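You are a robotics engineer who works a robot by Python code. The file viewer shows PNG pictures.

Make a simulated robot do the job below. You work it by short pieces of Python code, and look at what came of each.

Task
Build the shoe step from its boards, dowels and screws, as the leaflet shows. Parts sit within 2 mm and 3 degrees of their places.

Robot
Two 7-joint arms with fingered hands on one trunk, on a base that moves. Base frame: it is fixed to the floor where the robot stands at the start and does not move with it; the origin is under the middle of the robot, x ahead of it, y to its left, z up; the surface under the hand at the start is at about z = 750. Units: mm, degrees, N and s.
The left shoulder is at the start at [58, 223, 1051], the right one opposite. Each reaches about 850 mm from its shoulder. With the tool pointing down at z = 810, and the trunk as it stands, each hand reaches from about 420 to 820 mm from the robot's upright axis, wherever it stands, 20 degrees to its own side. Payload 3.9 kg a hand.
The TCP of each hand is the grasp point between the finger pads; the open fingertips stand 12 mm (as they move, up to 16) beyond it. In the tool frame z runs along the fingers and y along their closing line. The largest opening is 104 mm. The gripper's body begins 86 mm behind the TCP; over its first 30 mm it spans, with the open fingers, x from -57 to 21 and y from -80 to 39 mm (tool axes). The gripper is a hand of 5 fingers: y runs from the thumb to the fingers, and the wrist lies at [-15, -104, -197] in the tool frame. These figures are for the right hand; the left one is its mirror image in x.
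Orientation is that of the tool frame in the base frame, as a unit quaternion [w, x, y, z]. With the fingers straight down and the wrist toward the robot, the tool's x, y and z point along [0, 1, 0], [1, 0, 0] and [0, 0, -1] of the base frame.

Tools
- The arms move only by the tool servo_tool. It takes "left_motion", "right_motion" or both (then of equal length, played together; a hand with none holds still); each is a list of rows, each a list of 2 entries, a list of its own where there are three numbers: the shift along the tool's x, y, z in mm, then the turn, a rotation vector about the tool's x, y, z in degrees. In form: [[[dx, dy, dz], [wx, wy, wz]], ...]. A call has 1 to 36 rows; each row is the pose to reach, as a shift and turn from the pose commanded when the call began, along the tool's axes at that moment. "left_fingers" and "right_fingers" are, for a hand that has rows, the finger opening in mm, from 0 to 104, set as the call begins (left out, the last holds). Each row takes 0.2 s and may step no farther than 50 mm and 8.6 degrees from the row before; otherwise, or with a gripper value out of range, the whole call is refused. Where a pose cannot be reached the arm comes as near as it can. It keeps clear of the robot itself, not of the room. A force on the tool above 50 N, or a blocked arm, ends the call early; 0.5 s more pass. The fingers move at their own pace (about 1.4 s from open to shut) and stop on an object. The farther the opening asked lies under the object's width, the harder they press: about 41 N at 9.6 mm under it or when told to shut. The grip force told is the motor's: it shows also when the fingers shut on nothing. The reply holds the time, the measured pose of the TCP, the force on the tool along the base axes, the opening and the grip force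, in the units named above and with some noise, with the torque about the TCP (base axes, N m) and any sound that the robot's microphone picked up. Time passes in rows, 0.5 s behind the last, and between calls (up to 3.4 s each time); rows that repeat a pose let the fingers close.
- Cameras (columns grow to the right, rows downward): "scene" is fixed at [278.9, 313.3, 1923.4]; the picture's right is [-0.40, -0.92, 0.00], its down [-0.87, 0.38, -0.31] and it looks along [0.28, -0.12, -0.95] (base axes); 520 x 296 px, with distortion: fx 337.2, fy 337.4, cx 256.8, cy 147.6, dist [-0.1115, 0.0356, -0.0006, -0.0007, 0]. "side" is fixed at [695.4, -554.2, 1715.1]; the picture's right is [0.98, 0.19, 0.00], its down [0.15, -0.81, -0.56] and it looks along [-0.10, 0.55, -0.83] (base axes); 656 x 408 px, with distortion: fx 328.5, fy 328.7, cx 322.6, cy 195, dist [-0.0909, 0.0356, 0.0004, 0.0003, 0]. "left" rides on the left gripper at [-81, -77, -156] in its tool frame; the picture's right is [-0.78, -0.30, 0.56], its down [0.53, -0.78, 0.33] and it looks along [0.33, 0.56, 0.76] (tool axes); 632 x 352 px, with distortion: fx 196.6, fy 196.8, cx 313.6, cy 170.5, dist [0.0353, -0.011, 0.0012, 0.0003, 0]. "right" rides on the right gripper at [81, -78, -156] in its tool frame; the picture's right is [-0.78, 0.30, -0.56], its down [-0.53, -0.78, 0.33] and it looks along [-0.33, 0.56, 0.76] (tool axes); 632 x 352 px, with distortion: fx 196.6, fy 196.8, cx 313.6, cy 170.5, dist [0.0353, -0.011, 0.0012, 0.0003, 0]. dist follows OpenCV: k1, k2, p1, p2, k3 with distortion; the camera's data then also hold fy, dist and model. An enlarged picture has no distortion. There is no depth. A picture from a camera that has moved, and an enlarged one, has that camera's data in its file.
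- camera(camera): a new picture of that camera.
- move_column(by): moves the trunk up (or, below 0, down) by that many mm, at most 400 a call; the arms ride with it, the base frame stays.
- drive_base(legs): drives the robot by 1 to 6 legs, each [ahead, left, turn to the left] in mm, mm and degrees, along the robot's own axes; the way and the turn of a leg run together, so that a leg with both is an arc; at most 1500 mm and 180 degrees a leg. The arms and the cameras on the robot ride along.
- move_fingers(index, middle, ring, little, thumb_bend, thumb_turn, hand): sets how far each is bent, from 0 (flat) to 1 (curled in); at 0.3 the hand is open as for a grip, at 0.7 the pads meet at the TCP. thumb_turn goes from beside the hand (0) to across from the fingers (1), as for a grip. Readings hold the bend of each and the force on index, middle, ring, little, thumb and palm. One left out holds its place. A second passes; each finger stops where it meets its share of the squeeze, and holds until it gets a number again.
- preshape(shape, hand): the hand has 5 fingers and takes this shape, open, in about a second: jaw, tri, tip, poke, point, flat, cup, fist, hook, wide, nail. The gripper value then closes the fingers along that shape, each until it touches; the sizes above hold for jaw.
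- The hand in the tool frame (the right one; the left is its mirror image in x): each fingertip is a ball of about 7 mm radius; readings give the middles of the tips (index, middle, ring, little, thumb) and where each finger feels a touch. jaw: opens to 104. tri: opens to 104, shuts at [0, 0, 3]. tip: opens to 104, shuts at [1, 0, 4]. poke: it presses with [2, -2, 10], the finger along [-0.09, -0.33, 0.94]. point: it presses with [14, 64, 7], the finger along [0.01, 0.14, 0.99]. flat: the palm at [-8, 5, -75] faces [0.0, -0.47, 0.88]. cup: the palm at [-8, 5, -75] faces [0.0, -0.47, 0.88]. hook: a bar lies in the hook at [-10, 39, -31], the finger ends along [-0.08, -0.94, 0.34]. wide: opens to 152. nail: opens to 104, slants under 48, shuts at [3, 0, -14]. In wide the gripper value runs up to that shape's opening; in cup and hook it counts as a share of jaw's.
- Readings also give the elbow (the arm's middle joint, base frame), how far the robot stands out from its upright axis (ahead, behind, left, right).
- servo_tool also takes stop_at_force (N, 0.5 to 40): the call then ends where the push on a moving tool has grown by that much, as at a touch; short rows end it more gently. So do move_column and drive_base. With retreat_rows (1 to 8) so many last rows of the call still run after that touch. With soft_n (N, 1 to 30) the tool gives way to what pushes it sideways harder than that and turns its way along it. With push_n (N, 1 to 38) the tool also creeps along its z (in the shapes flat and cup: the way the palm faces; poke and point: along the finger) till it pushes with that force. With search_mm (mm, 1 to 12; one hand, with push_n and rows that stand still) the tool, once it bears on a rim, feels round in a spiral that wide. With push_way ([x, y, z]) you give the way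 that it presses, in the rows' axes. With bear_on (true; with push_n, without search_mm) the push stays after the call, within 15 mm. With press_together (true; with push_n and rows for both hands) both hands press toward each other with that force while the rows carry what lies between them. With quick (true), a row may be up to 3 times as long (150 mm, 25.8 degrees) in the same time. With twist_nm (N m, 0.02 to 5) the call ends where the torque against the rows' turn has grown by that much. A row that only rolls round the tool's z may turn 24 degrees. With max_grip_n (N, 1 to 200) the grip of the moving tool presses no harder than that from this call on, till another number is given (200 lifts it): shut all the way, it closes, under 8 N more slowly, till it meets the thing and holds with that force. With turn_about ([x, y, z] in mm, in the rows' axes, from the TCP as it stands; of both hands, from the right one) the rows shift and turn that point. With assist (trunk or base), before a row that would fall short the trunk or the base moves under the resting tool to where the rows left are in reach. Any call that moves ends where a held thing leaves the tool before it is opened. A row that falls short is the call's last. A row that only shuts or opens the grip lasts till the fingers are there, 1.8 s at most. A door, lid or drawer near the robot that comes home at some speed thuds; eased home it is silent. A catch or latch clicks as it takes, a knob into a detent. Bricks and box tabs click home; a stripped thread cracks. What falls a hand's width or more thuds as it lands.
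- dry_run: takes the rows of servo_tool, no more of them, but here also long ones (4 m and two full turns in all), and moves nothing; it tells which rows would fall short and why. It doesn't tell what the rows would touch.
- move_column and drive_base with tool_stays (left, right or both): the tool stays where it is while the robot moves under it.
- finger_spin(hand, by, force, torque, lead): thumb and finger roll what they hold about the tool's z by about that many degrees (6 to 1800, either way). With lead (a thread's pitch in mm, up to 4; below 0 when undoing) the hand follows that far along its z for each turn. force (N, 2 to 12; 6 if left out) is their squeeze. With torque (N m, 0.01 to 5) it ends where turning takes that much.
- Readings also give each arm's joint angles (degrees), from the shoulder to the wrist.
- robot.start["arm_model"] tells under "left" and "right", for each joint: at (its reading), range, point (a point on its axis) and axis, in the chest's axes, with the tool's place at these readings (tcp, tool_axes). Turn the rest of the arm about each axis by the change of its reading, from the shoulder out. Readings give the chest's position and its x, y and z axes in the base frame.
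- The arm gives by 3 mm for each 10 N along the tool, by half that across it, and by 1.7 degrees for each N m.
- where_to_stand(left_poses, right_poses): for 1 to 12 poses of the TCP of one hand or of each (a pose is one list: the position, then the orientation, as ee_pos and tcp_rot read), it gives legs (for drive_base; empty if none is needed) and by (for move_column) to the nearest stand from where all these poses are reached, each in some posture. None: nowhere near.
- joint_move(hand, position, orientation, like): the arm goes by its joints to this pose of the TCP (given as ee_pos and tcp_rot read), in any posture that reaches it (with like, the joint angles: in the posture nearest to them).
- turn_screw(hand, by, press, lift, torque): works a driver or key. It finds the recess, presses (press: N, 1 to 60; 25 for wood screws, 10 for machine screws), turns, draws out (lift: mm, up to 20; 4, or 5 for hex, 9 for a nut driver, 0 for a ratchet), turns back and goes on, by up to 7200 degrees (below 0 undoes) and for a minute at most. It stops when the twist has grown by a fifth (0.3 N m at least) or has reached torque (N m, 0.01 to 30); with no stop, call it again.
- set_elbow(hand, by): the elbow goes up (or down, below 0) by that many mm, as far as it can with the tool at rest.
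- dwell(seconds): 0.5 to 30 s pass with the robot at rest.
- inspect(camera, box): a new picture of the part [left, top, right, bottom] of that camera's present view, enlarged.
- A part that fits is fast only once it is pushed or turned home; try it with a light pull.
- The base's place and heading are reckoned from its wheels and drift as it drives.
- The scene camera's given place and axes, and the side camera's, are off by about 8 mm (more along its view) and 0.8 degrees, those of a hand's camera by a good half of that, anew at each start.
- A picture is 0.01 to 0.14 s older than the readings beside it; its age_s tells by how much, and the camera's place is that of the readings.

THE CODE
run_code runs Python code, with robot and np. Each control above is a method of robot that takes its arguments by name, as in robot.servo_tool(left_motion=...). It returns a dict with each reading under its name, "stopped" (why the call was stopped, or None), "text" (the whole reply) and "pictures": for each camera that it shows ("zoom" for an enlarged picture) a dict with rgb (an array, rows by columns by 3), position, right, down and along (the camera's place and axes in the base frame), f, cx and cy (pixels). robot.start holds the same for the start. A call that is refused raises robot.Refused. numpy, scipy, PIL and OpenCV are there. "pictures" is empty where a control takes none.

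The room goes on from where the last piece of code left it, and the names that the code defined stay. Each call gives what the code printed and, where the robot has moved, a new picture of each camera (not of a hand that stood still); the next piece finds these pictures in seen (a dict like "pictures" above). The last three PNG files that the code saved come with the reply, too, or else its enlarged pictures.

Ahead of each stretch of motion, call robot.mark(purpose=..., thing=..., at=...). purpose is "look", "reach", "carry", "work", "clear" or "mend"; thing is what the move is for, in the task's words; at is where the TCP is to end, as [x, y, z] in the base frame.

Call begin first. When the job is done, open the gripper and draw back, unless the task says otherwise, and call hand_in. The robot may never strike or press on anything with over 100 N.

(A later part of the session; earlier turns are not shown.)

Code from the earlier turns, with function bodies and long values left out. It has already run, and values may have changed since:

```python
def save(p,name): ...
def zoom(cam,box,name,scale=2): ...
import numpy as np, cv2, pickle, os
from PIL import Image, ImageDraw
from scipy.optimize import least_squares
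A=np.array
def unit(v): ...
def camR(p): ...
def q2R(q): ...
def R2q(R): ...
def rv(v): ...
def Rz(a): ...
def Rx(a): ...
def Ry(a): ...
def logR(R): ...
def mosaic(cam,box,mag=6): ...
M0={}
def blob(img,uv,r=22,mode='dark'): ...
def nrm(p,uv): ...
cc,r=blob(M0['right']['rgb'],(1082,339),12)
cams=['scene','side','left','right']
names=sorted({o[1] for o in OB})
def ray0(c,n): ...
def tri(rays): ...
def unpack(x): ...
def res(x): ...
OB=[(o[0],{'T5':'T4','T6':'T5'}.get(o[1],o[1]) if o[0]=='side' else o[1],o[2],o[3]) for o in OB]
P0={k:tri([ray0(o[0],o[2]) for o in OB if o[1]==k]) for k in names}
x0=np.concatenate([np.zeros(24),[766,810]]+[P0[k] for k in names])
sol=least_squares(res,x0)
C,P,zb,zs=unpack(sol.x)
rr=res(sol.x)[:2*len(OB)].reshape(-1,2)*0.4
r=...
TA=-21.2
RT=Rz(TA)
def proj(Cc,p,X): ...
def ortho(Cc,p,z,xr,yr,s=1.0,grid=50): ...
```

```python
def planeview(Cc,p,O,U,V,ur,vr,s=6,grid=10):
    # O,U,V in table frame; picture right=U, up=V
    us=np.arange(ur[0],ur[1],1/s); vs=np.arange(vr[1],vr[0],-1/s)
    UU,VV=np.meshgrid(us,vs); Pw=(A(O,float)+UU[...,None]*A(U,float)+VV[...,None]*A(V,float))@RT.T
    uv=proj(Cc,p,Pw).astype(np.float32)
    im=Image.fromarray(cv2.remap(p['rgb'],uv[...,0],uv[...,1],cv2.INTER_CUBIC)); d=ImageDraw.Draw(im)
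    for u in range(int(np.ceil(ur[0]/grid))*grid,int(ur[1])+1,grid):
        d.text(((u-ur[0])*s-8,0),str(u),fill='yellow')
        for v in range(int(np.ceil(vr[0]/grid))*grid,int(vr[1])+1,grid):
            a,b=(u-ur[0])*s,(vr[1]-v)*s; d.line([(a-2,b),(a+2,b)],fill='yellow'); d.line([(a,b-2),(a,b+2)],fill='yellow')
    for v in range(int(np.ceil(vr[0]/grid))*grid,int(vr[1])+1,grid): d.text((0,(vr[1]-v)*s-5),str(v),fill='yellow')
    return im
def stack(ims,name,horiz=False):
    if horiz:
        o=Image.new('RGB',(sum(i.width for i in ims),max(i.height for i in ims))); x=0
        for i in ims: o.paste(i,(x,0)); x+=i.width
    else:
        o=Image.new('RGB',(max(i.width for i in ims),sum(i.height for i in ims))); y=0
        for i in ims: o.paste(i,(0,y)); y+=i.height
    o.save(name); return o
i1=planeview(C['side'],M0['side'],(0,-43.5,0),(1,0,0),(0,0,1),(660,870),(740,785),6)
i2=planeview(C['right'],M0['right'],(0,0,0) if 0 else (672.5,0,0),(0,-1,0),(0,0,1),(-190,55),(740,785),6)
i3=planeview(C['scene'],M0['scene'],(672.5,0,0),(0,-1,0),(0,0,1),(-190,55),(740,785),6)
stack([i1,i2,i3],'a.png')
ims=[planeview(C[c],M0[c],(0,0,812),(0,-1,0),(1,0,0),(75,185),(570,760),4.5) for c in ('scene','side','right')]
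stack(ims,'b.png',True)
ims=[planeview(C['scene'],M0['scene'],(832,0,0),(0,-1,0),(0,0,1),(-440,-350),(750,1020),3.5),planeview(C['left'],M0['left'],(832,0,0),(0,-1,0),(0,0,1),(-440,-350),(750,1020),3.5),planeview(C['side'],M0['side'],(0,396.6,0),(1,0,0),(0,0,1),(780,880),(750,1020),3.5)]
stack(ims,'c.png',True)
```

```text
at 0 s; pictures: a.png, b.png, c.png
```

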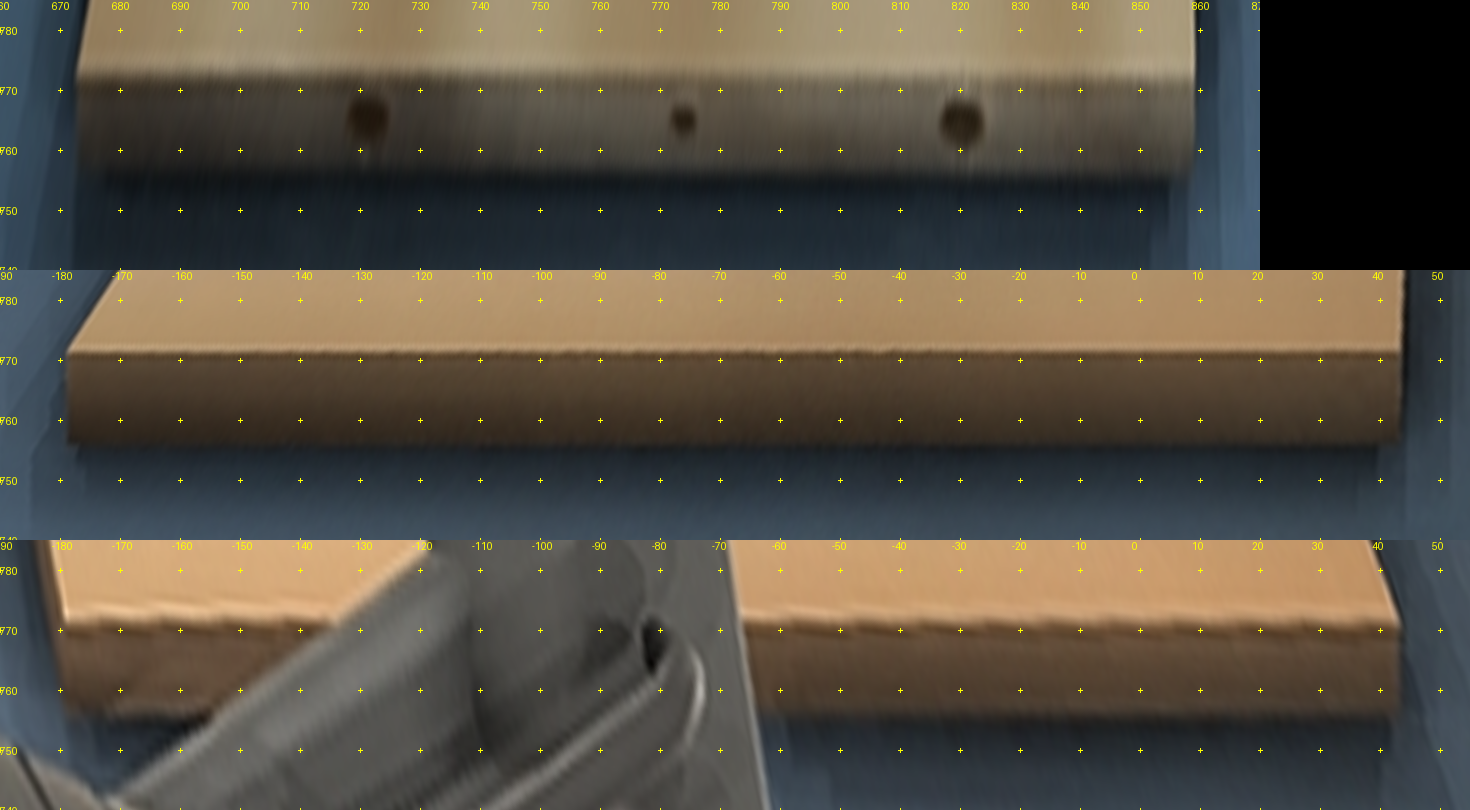

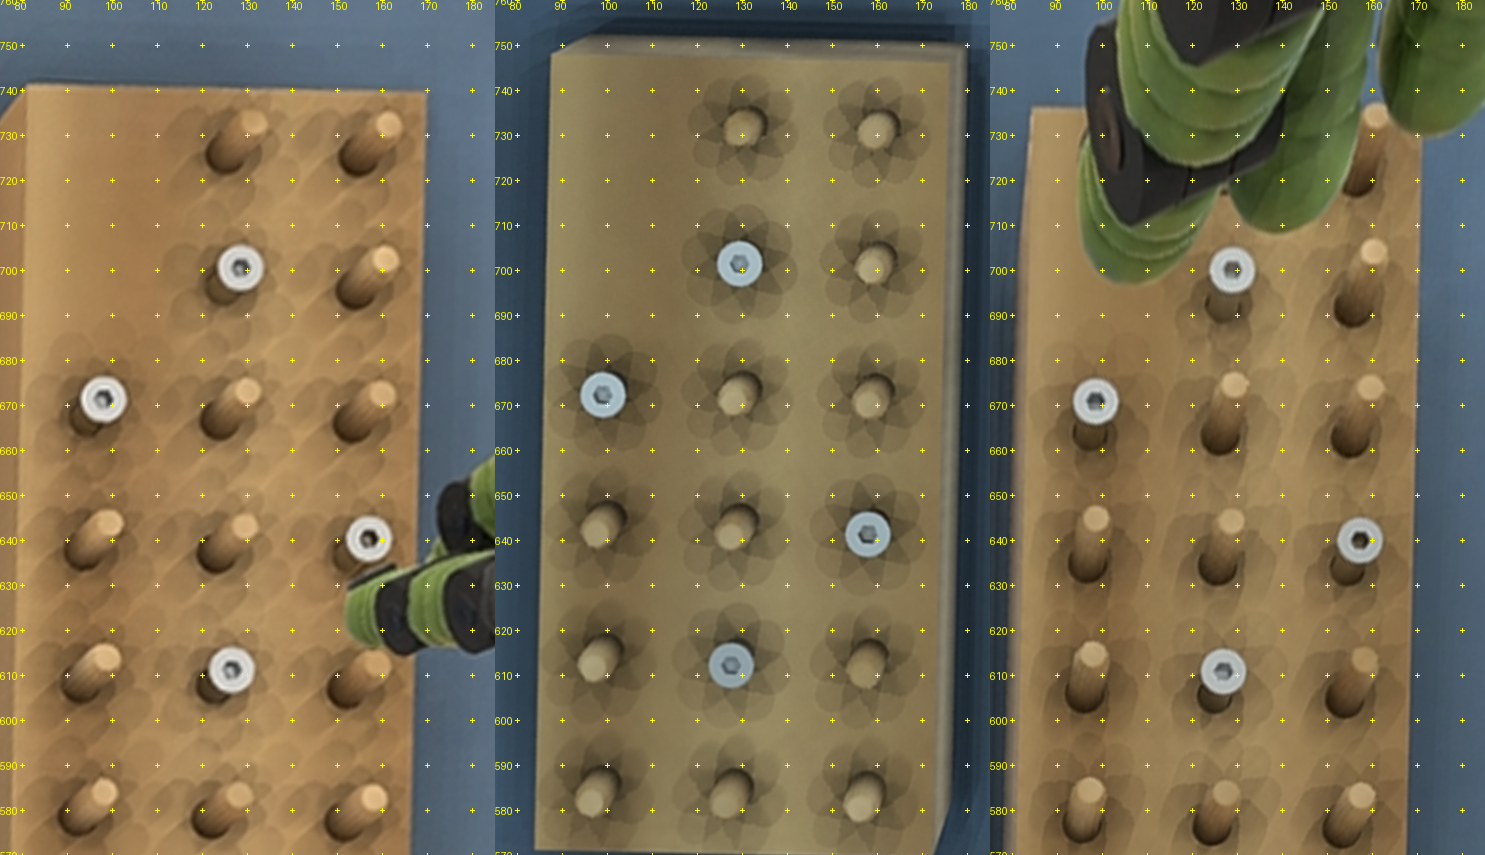

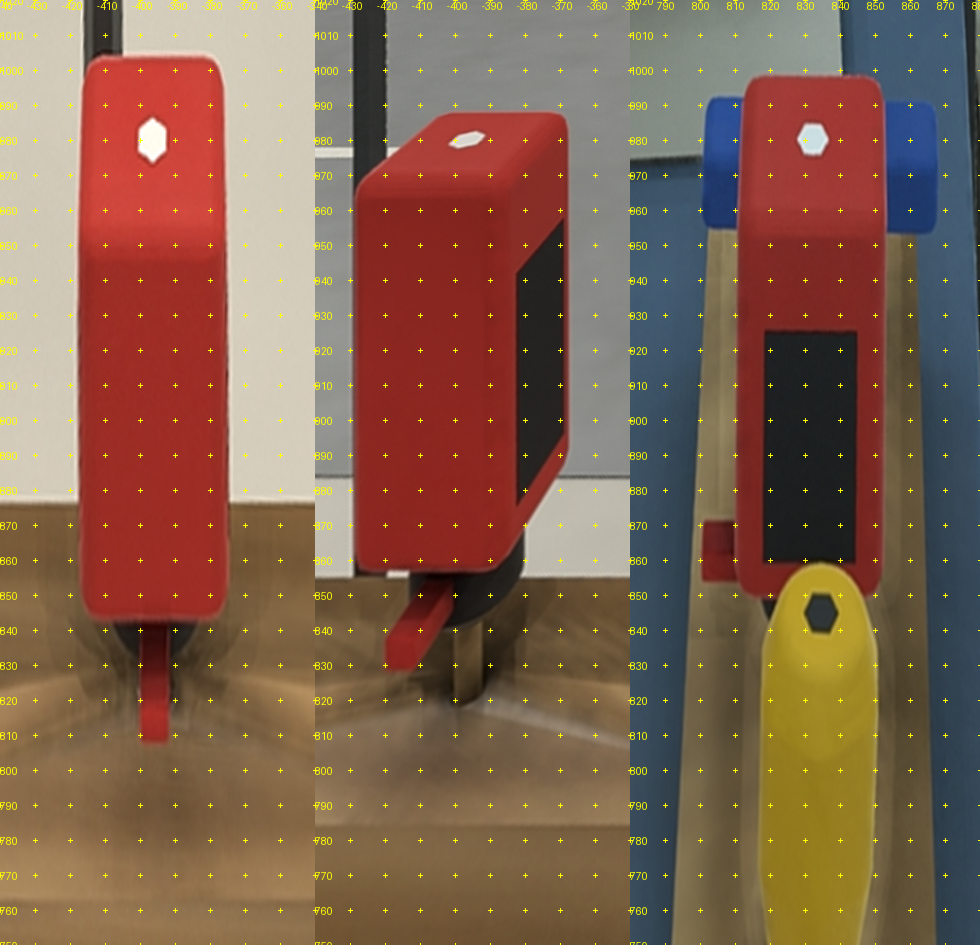

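```python
z=zoom('side',[0,0,330,205],'l1.png',2)
z=zoom('side',[0,190,330,408],'l2.png',2)
z=zoom('scene',[280,160,520,296],'l3.png',2.5)
```

```text
at 0 s; pictures: l1.png, l2.png, l3.png
```

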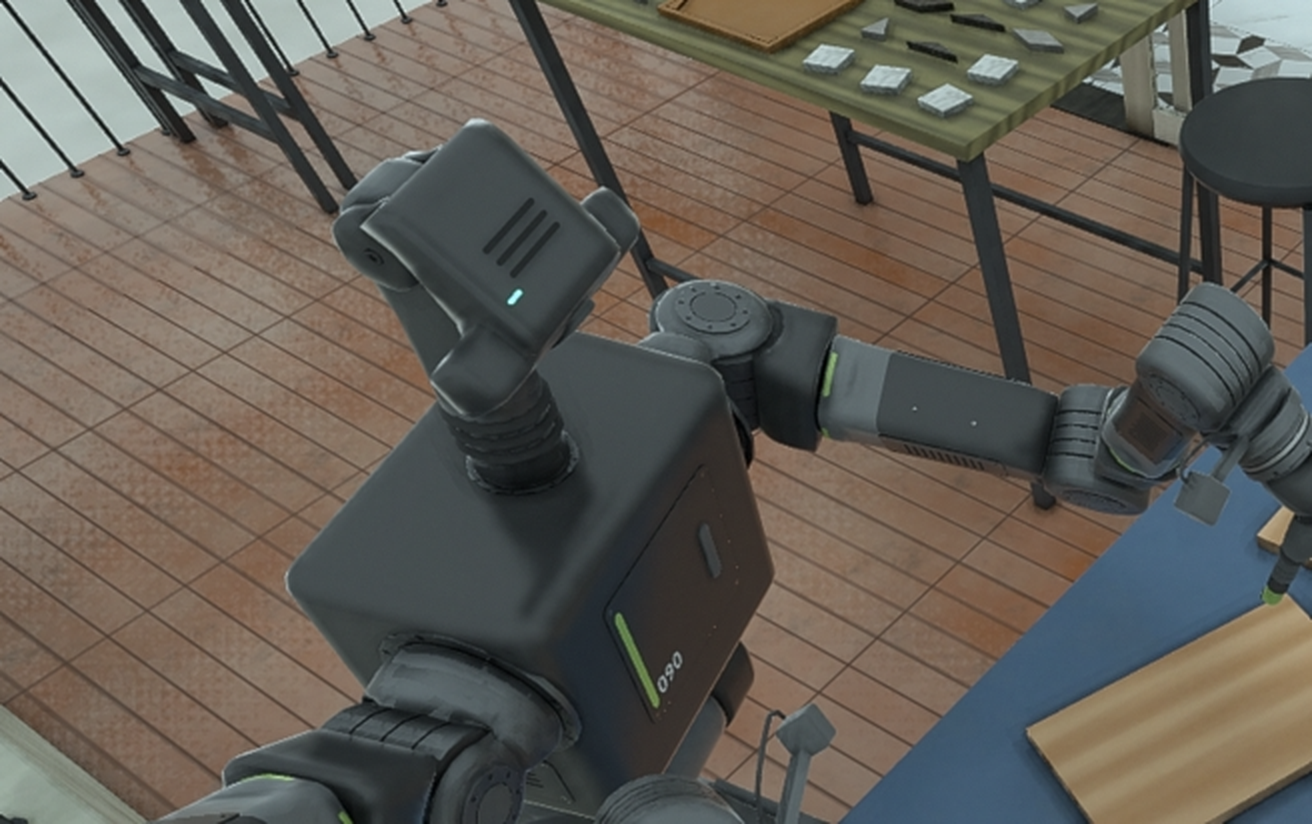

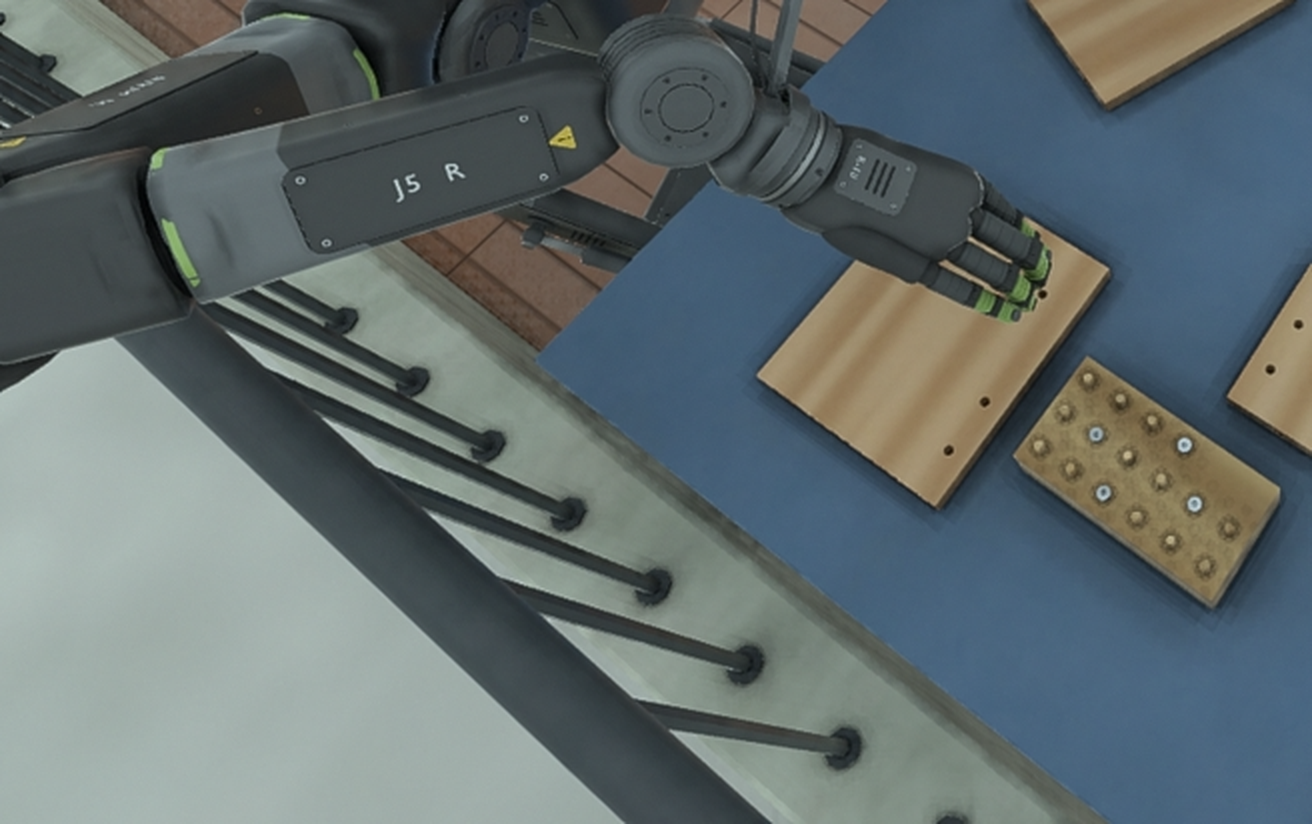

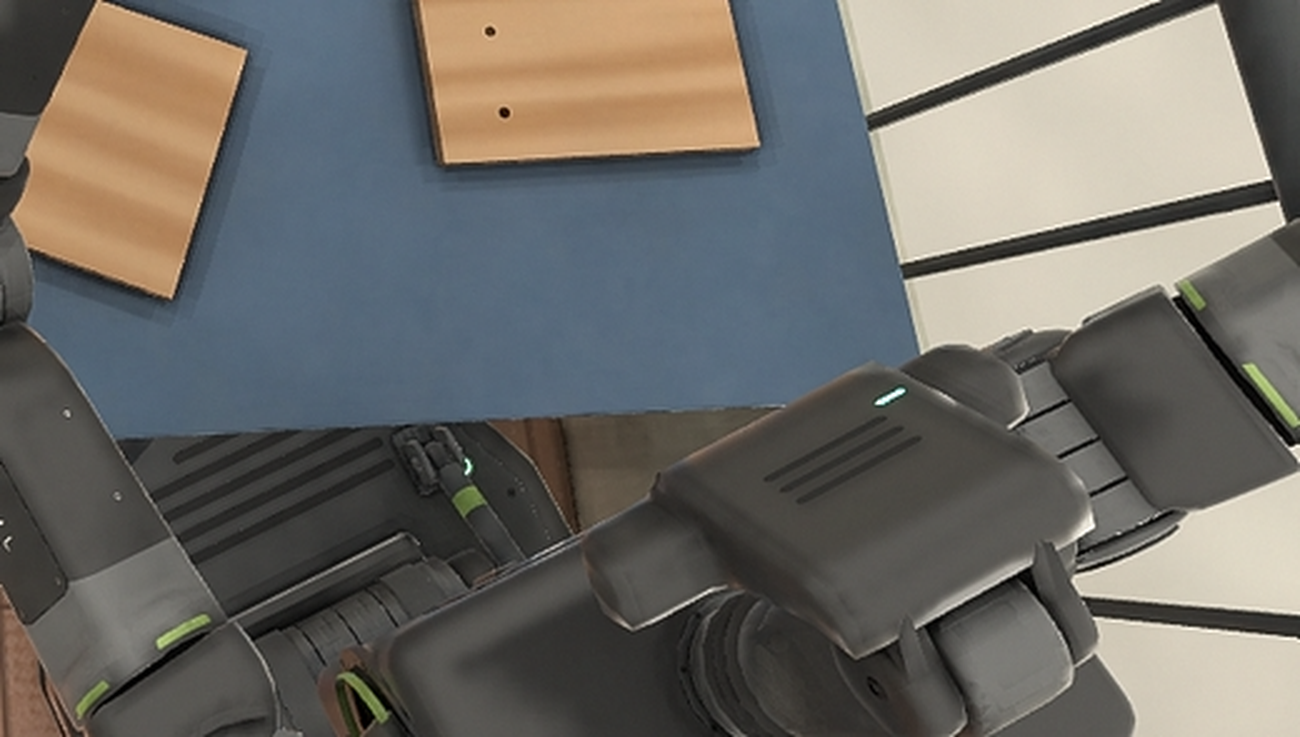

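```python
Ms=mosaic('side',[0,0,656,408],mag=2.0); Mc=mosaic('scene',[0,0,520,296],mag=2.0)
stack([ortho(C['side'],Ms,0,(-1500,1200),(-900,1900),0.3,grid=200),ortho(C['scene'],Mc,0,(-1500,1200),(-900,1900),0.3,grid=200)],'a.png',True)
Image.fromarray(Ms['rgb']).save('b.png'); Image.fromarray(Mc['rgb']).save('c.png')
```

```text
at 0 s; pictures: a.png, b.png, c.png
```

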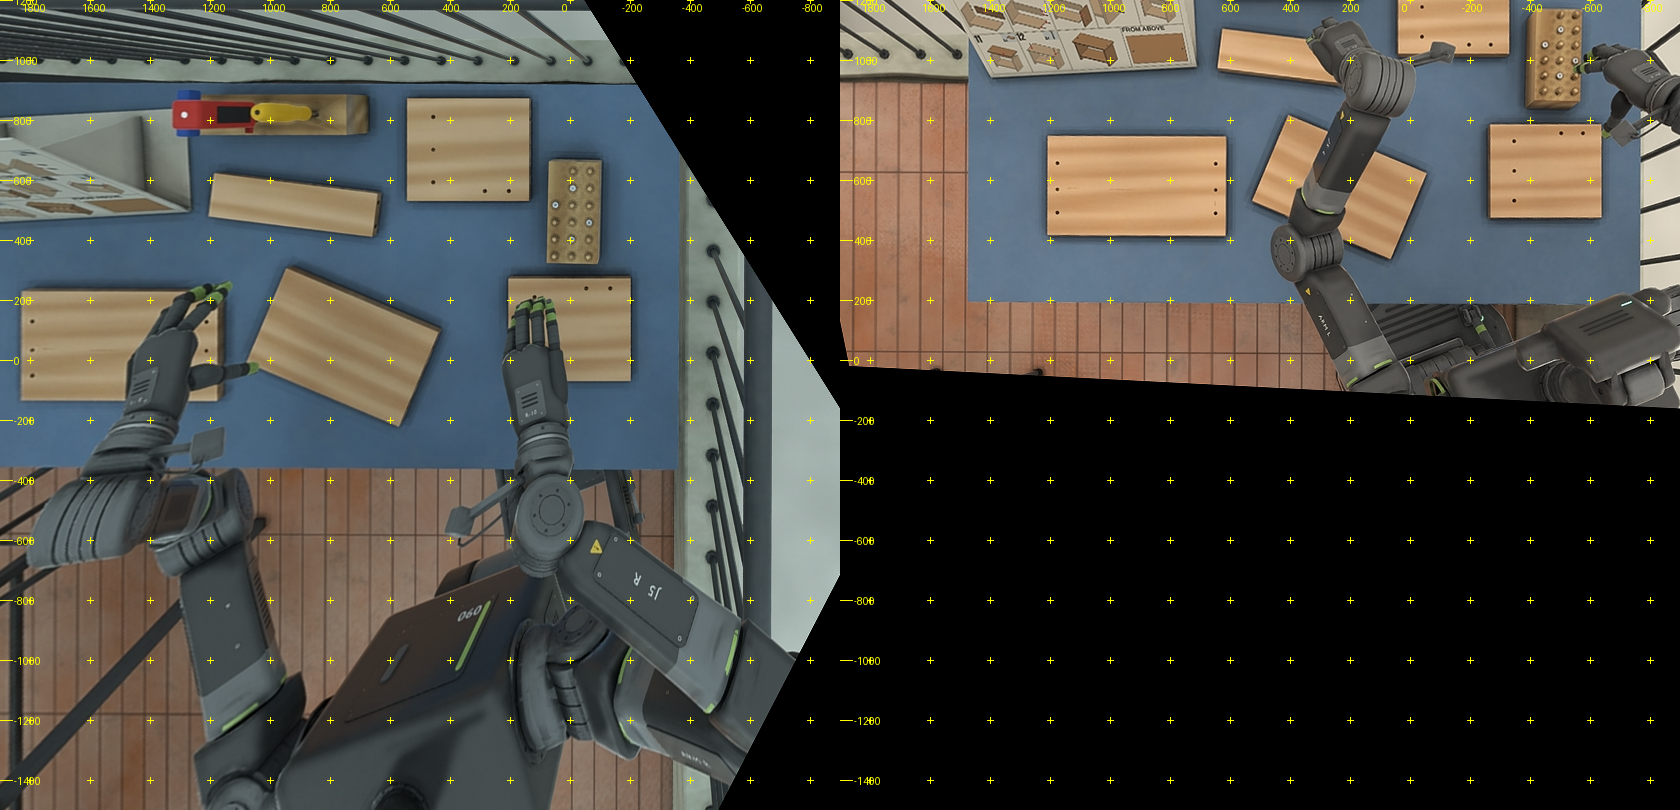

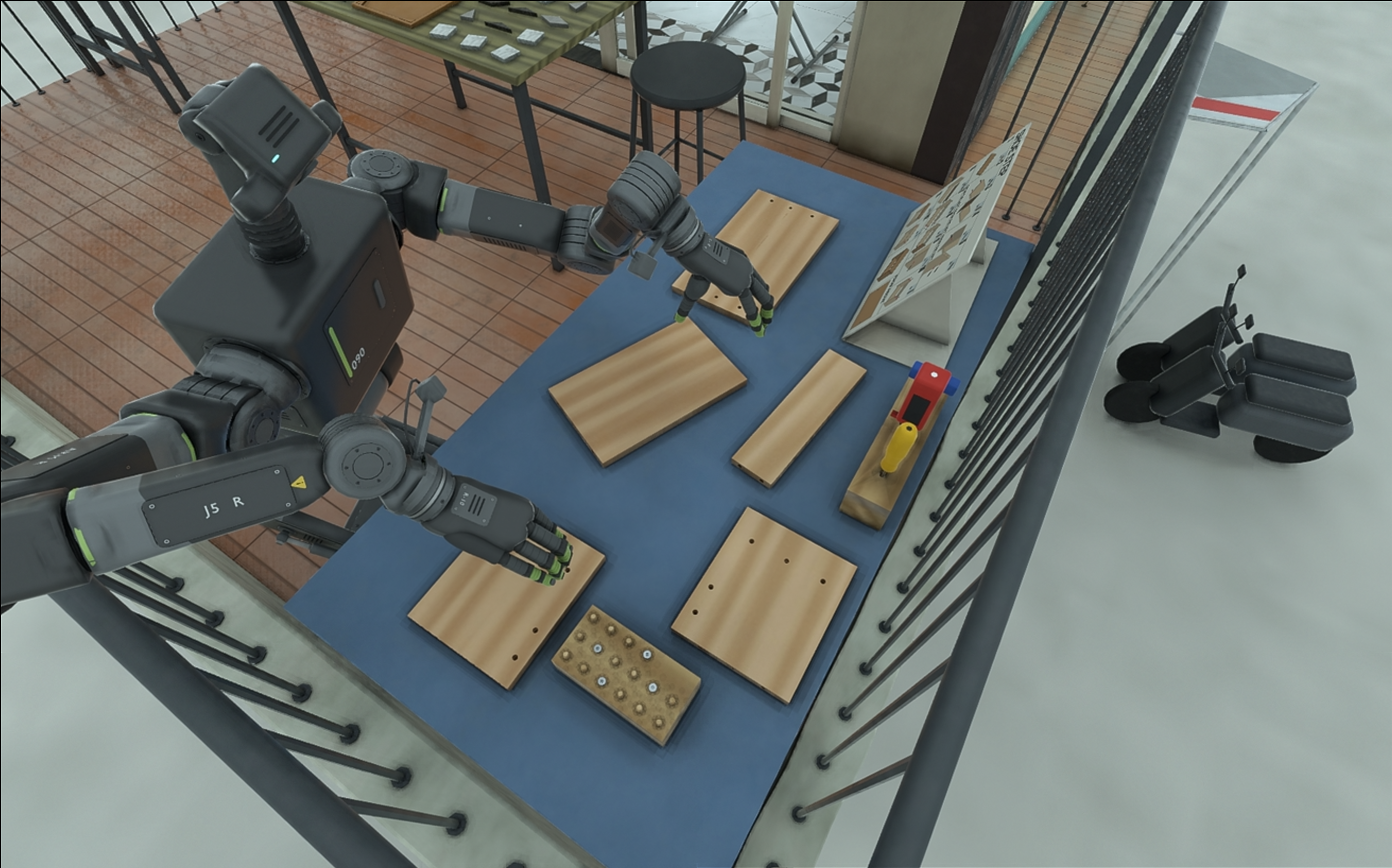

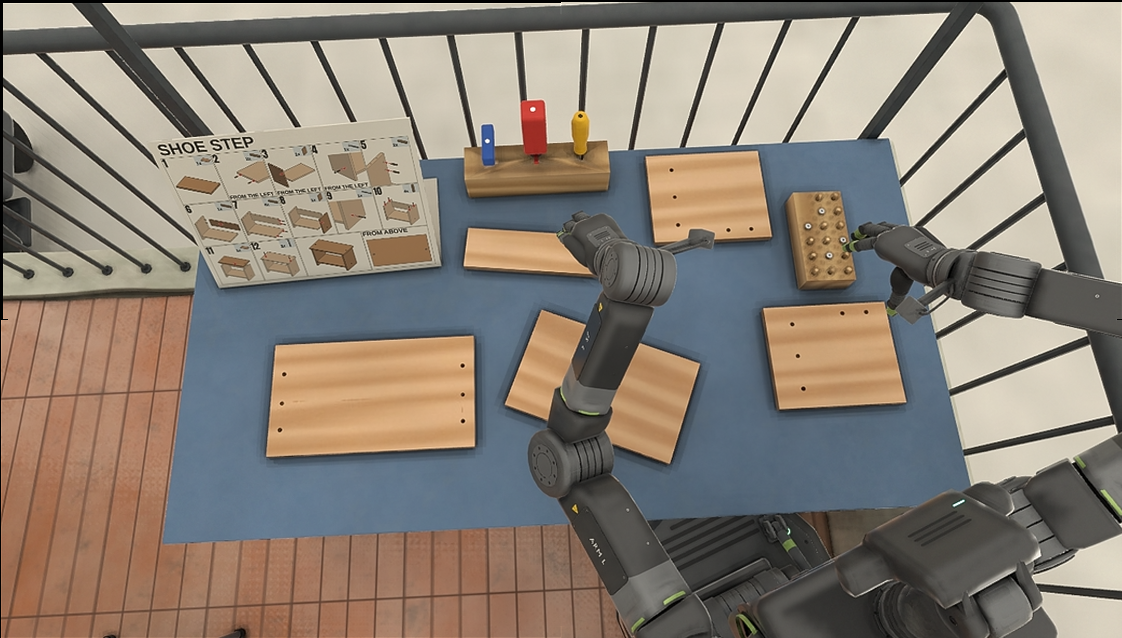

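```python
def rayM(Cc,p,uv):
    n=nrm(p,uv); return RT.T@Cc[0],RT.T@unit(Cc[1]@A([n[0],n[1],1]))
# far rail (along Y'), right rail (along X')
for nm,a,b,ax in (('far',(600,17),(1050,430),1),('right',(1075,250),(230,720),0)):
    o1,d1=rayM(C['scene'],Mc,a); o2,d2=rayM(C['side'],Ms,b)
    idx=[i for i in range(3) if i!=ax]
    t=np.linalg.solve(np.stack([d1[idx],-d2[idx]],1),(o2-o1)[idx]); print(nm,o1+t[0]*d1)
lib2=r'''
AM=robot.start['arm_model']
def _rot(ax,deg):
    t=np.radians(deg); c,s=np.cos(t),np.sin(t); x,y,z=ax
    K=A([[0,-z,y],[z,0,-x],[-y,x,0]]); return np.eye(3)+s*K+(1-c)*K@K
_AX={h:[unit(a) for a in AM[h]['axis']] for h in AM}; _PT={h:A(AM[h]['point'],float) for h in AM}
_TR={}
for h in AM:
    u,s_,vt=np.linalg.svd(A(AM[h]['tool_axes']).T); _TR[h]=u@vt
def fk(h,q):
    R=np.eye(3); t=np.zeros(3); pts=[]; axs=[]
    for i in range(7):
        p=_PT[h][i]; pts.append(R@p+t); axs.append(R@_AX[h][i])
        Ri=_rot(_AX[h][i],q[i]-AM[h]['at'][i]); t=t+R@(p-Ri@p); R=R@Ri
    return R@A(AM[h]['tcp'])+t,R@_TR[h],A(pts),A(axs)
def ik(h,p,R,q0,it=60,marg=3,k_null=0.0):
    lo=A(AM[h]['range'])[:,0]+marg; hi=A(AM[h]['range'])[:,1]-marg; q=np.clip(A(q0,float),lo,hi)
    for _ in range(it):
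        pp,RR,pts,axs=fk(h,q)
        e=np.concatenate([(p-pp)/200,np.radians(logR(R@RR.T))])
        if np.linalg.norm(e)<1e-3 and not k_null: break
        J=np.concatenate([np.cross(axs,pp-pts)/200,axs],1).T
        free=np.ones(7)
        for _2 in range(3):
            Jf=J*free; Ji=Jf.T@np.linalg.inv(Jf@Jf.T+2e-3*np.eye(6)); dq=Ji@e
            if k_null:
                u=(2*q-lo-hi)/(hi-lo); g=-k_null*u**5; dq=dq+(np.eye(7)-Ji@Jf)@(g*free)
            dq=np.degrees(dq); m=np.abs(dq).max()
            if m>15: dq*=15/m
            bad=((q<=lo+1e-6)&(dq<0))|((q>=hi-1e-6)&(dq>0))
            if not (bad&(free>0)).any(): break
            free[bad]=0
        q=np.clip(q+dq*free,lo,hi)
    pp,RR,pts,axs=fk(h,q)
    return q,np.linalg.norm(p-pp),np.linalg.norm(logR(R@RR.T)),pts
def frame(z,y):
    z=unit(z); y=unit(A(y,float)-z*np.dot(y,z)); return np.stack([np.cross(y,z),y,z],1)
'''
open('lib2.py','w').write(lib2); exec(lib2)
S=robot.start
Rc=A(S['chest axes']).T; pc=A(S['chest position'])
for h in ('left','right'):
    p,R,pts,_=fk(h,S[h+'_joint angles']); print(pc+Rc@p,S[h+'_ee_pos'],pc+Rc@pts[3],S[h+'_elbow'])
    print('wrist in tool',R.T@(pts[5]-p),R.T@(pts[6]-p),R.T@_[6])
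    print(fk(h,np.zeros(7))[2],fk(h,np.zeros(7))[1])
```

```text
far [ 987.01  274.08 1011.11]
right [ 517.88 -403.55 1009.11]
[ 618.05   91.12 1002.59] [618.3, 90.0, 1002.0] [375.51 254.37 974.62] [376.4, 252.8, 972.9]
wrist in tool [  15.01 -104.45 -197.28] [  15.03  -71.34 -153.32] [ 0.  -0.6 -0.8]
[[  39.2   154.2    -0.5 ]
 [  39.25  223.7    -0.53]
 [  39.27  223.64  -98.79]
 [  59.56  223.56 -328.07]
 [  39.61  223.4  -424.84]
 [  39.82  223.32 -630.47]
 [  39.84  223.29 -685.51]] [[ 0.   0.8 -0.6]
 [ 1.  -0.  -0. ]
 [-0.  -0.6 -0.8]]
[ 433.28 -279.83  977.98] [432.8, -281.2, 977.1] [ 102.56 -483.55 1247.21] [104.9, -484.0, 1245.3]
wrist in tool [ -15.   -104.45 -197.26] [ -14.98  -71.35 -153.3 ] [-0.   0.6  0.8]
[[  39.1  -152.9    -0.3 ]
 [  39.1  -222.4    -0.3 ]
 [  39.18 -222.43  -98.65]
 [  59.36 -222.58 -327.89]
 [  39.4  -222.62 -424.71]
 [  39.61 -222.73 -630.3 ]
 [  39.67 -222.74 -685.33]] [[ 0.   0.8 -0.6]
 [ 1.  -0.  -0. ]
 [-0.  -0.6 -0.8]]
at 0 s; pictures: none, as the robot has not moved
```

```python
lib3=r'''
def edge_pts(Cc,p,a,b,nrmv,w=3.0,n=40,sign=-1,chan=None,t0=0.06,t1=0.94):
    """edge a->b (table frame 3D); search along nrmv (3D, pointing out of the board); returns pixel positions of the edge"""
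    a,b,nv=A(a,float),A(b,float),unit(nrmv); out=[]
    img=p['rgb'].astype(np.float32); g=img[...,0]-0.5*img[...,2] if chan is None else chan(img)
    ss=np.linspace(-w,w,61)
    for t in np.linspace(t0,t1,n):
        Pw=(a+(b-a)*t+ss[:,None]*nv)@RT.T; uv=proj(Cc,p,Pw).astype(np.float32)
        v=cv2.remap(g,uv[None,:,0],uv[None,:,1],cv2.INTER_CUBIC)[0]; d=sign*np.gradient(cv2.GaussianBlur(v[None],(0,0),1.5)[0]); i=np.argmax(d)
        lo,hi=max(i-4,0),min(i+5,61); ww=np.maximum(d[lo:hi],0)
        if ww.sum()>0: out.append((t,(ss[lo:hi]*ww).sum()/ww.sum(),d[i]))
    return A(out)
def robline(e,thr=0.4):
    best=None
    for i in range(len(e)):
        for j in range(i+3,len(e),2):
            k=(e[j,1]-e[i,1])/(e[j,0]-e[i,0]); m=np.abs(e[:,1]-e[i,1]-k*(e[:,0]-e[i,0]))<thr; sc=e[m,2].sum()
            if best is None or sc>best[0]: best=(sc,m)
    m=best[1]; k=np.polyfit(e[m,0],e[m,1],1); return k[1],k[0]+k[1],m.sum()
def rectfit(Cc,p,cor,z,w=3):
    cor=[A([c[0],c[1],z],float) for c in cor]; cen=np.mean(cor,0); L=[]
    for i in range(4):
        a,b=cor[i],cor[(i+1)%4]; nv=np.cross(b-a,[0,0,1]); nv=unit(nv*np.sign(nv@(a-cen)))
        o0,o1,m=robline(edge_pts(Cc,p,a,b,nv,w)); L.append((a+o0*nv,b+o1*nv,m))
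    out=[]
    for i in range(4):
        (a,b,_),(c,d,_)=L[i-1],L[i]; t=np.linalg.solve(np.stack([(b-a)[:2],(c-d)[:2]],1),(c-a)[:2]); out.append(a+t[0]*(b-a))
    return A(out),[l[2] for l in L]
'''
open('lib3.py','w').write(lib3); exec(lib3)
R0={}
for nm,cor in dict(shelf=[(550,399),(433,123),(260,194),(377,471)],rail=[(722,531),(686,231),(608,241),(644,541)],A=[(859,179),(859,-43.5),(672.5,-43.5),(672.5,179)],B=[(530,-6),(530,-229),(343.5,-229),(343.5,-6)],top=[(507.5,882),(506,525),(307,525),(308.5,883)]).items():
    for c in ('scene','side'):
        try:
            q,m=rectfit(C[c],M0[c],cor,zb); print(nm,c,q[:,:2].round(1).tolist(),m,[round(np.linalg.norm(q[i]-q[i-1]),1) for i in range(4)]); R0[nm,c]=q
        except Exception as e: print(nm,c,e)
for c in ('scene','side'):
    e=edge_pts(C[c],M0[c],(177,-250,755.8),(177,1000,755.8),(-1,0,0),w=8,chan=lambda i:i[...,2]-i[...,0]); print(c,robline(e))
ps=[robot.inspect(camera='left',box=[0,0,632,352])['pictures']['zoom'] for _ in range(6)]
print(A([p['position'] for p in ps]),A([logR(camR(p)@camR(ps[0]).T) for p in ps]))
```

```text
shelf scene [[549.4, 400.2], [432.6, 122.3], [260.2, 194.6], [377.4, 472.6]] [np.int64(28), np.int64(40), np.int64(26), np.int64(40)] [np.float64(186.7), np.float64(301.5), np.float64(186.9), np.float64(301.7)]
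shelf side [[549.6, 399.9], [432.3, 122.3], [260.1, 194.6], [377.4, 472.5]] [np.int64(40), np.int64(40), np.int64(39), np.int64(40)] [np.float64(186.9), np.float64(301.4), np.float64(186.8), np.float64(301.7)]
rail scene [[722.3, 532.4], [684.7, 228.5], [606.4, 241.0], [644.0, 542.1]] [np.int64(24), np.int64(12), np.int64(34), np.int64(40)] [np.float64(78.9), np.float64(306.2), np.float64(79.3), np.float64(303.4)]
rail side [[722.9, 532.1], [685.6, 233.4], [606.9, 243.2], [644.4, 541.9]] [np.int64(39), np.int64(34), np.int64(40), np.int64(40)] [np.float64(79.1), np.float64(301.0), np.float64(79.3), np.float64(301.0)]
A scene [[859.3, 179.1], [859.2, -43.5], [672.4, -43.4], [672.6, 179.3]] [np.int64(40), np.int64(40), np.int64(30), np.int64(40)] [np.float64(186.6), np.float64(222.6), np.float64(186.8), np.float64(222.7)]
A side [[859.4, 179.1], [859.2, -43.4], [672.4, -43.1], [672.4, 179.4]] [np.int64(40), np.int64(38), np.int64(40), np.int64(40)] [np.float64(187.0), np.float64(222.5), np.float64(186.7), np.float64(222.5)]
B scene [[530.2, -5.6], [530.6, -228.4], [343.8, -228.7], [343.5, -5.8]] [np.int64(40), np.int64(40), np.int64(40), np.int64(40)] [np.float64(186.6), np.float64(222.8), np.float64(186.8), np.float64(222.9)]
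B side [[530.3, -5.7], [530.4, -228.6], [343.7, -228.9], [342.9, -5.3]] [np.int64(40), np.int64(40), np.int64(26), np.int64(27)] [np.float64(187.3), np.float64(222.9), np.float64(186.7), np.float64(223.6)]
top scene [[507.4, 882.7], [506.2, 525.6], [307.4, 526.2], [308.6, 883.8]] [np.int64(40), np.int64(40), np.int64(40), np.int64(40)] [np.float64(198.7), np.float64(357.1), np.float64(198.7), np.float64(357.7)]
top side [[507.3, 883.1], [506.0, 525.3], [307.3, 526.2], [308.4, 883.8]] [np.int64(35), np.int64(29), np.int64(30), np.int64(38)] [np.float64(198.9), np.float64(357.8), np.float64(198.8), np.float64(357.6)]
scene (np.float64(7.5829749665610375), np.float64(3.006685844291221), np.int64(35))
side (np.float64(6.427150765259728), np.float64(1.116795254509305), np.int64(31))
[[ 539.7    9.4 1155.9]
 [ 539.7    9.4 1155.9]
 [ 539.7    9.4 1155.9]
 [ 539.7    9.4 1155.9]
 [ 539.7    9.4 1155.9]
 [ 539.7    9.4 1155.9]] [[0. 0. 0.]
 [0. 0. 0.]
 [0. 0. 0.]
 [0. 0. 0.]
 [0. 0. 0.]
 [0. 0. 0.]]
at 0 s; pictures: 159_zoom.png, 160_zoom.png, 161_zoom.png
```

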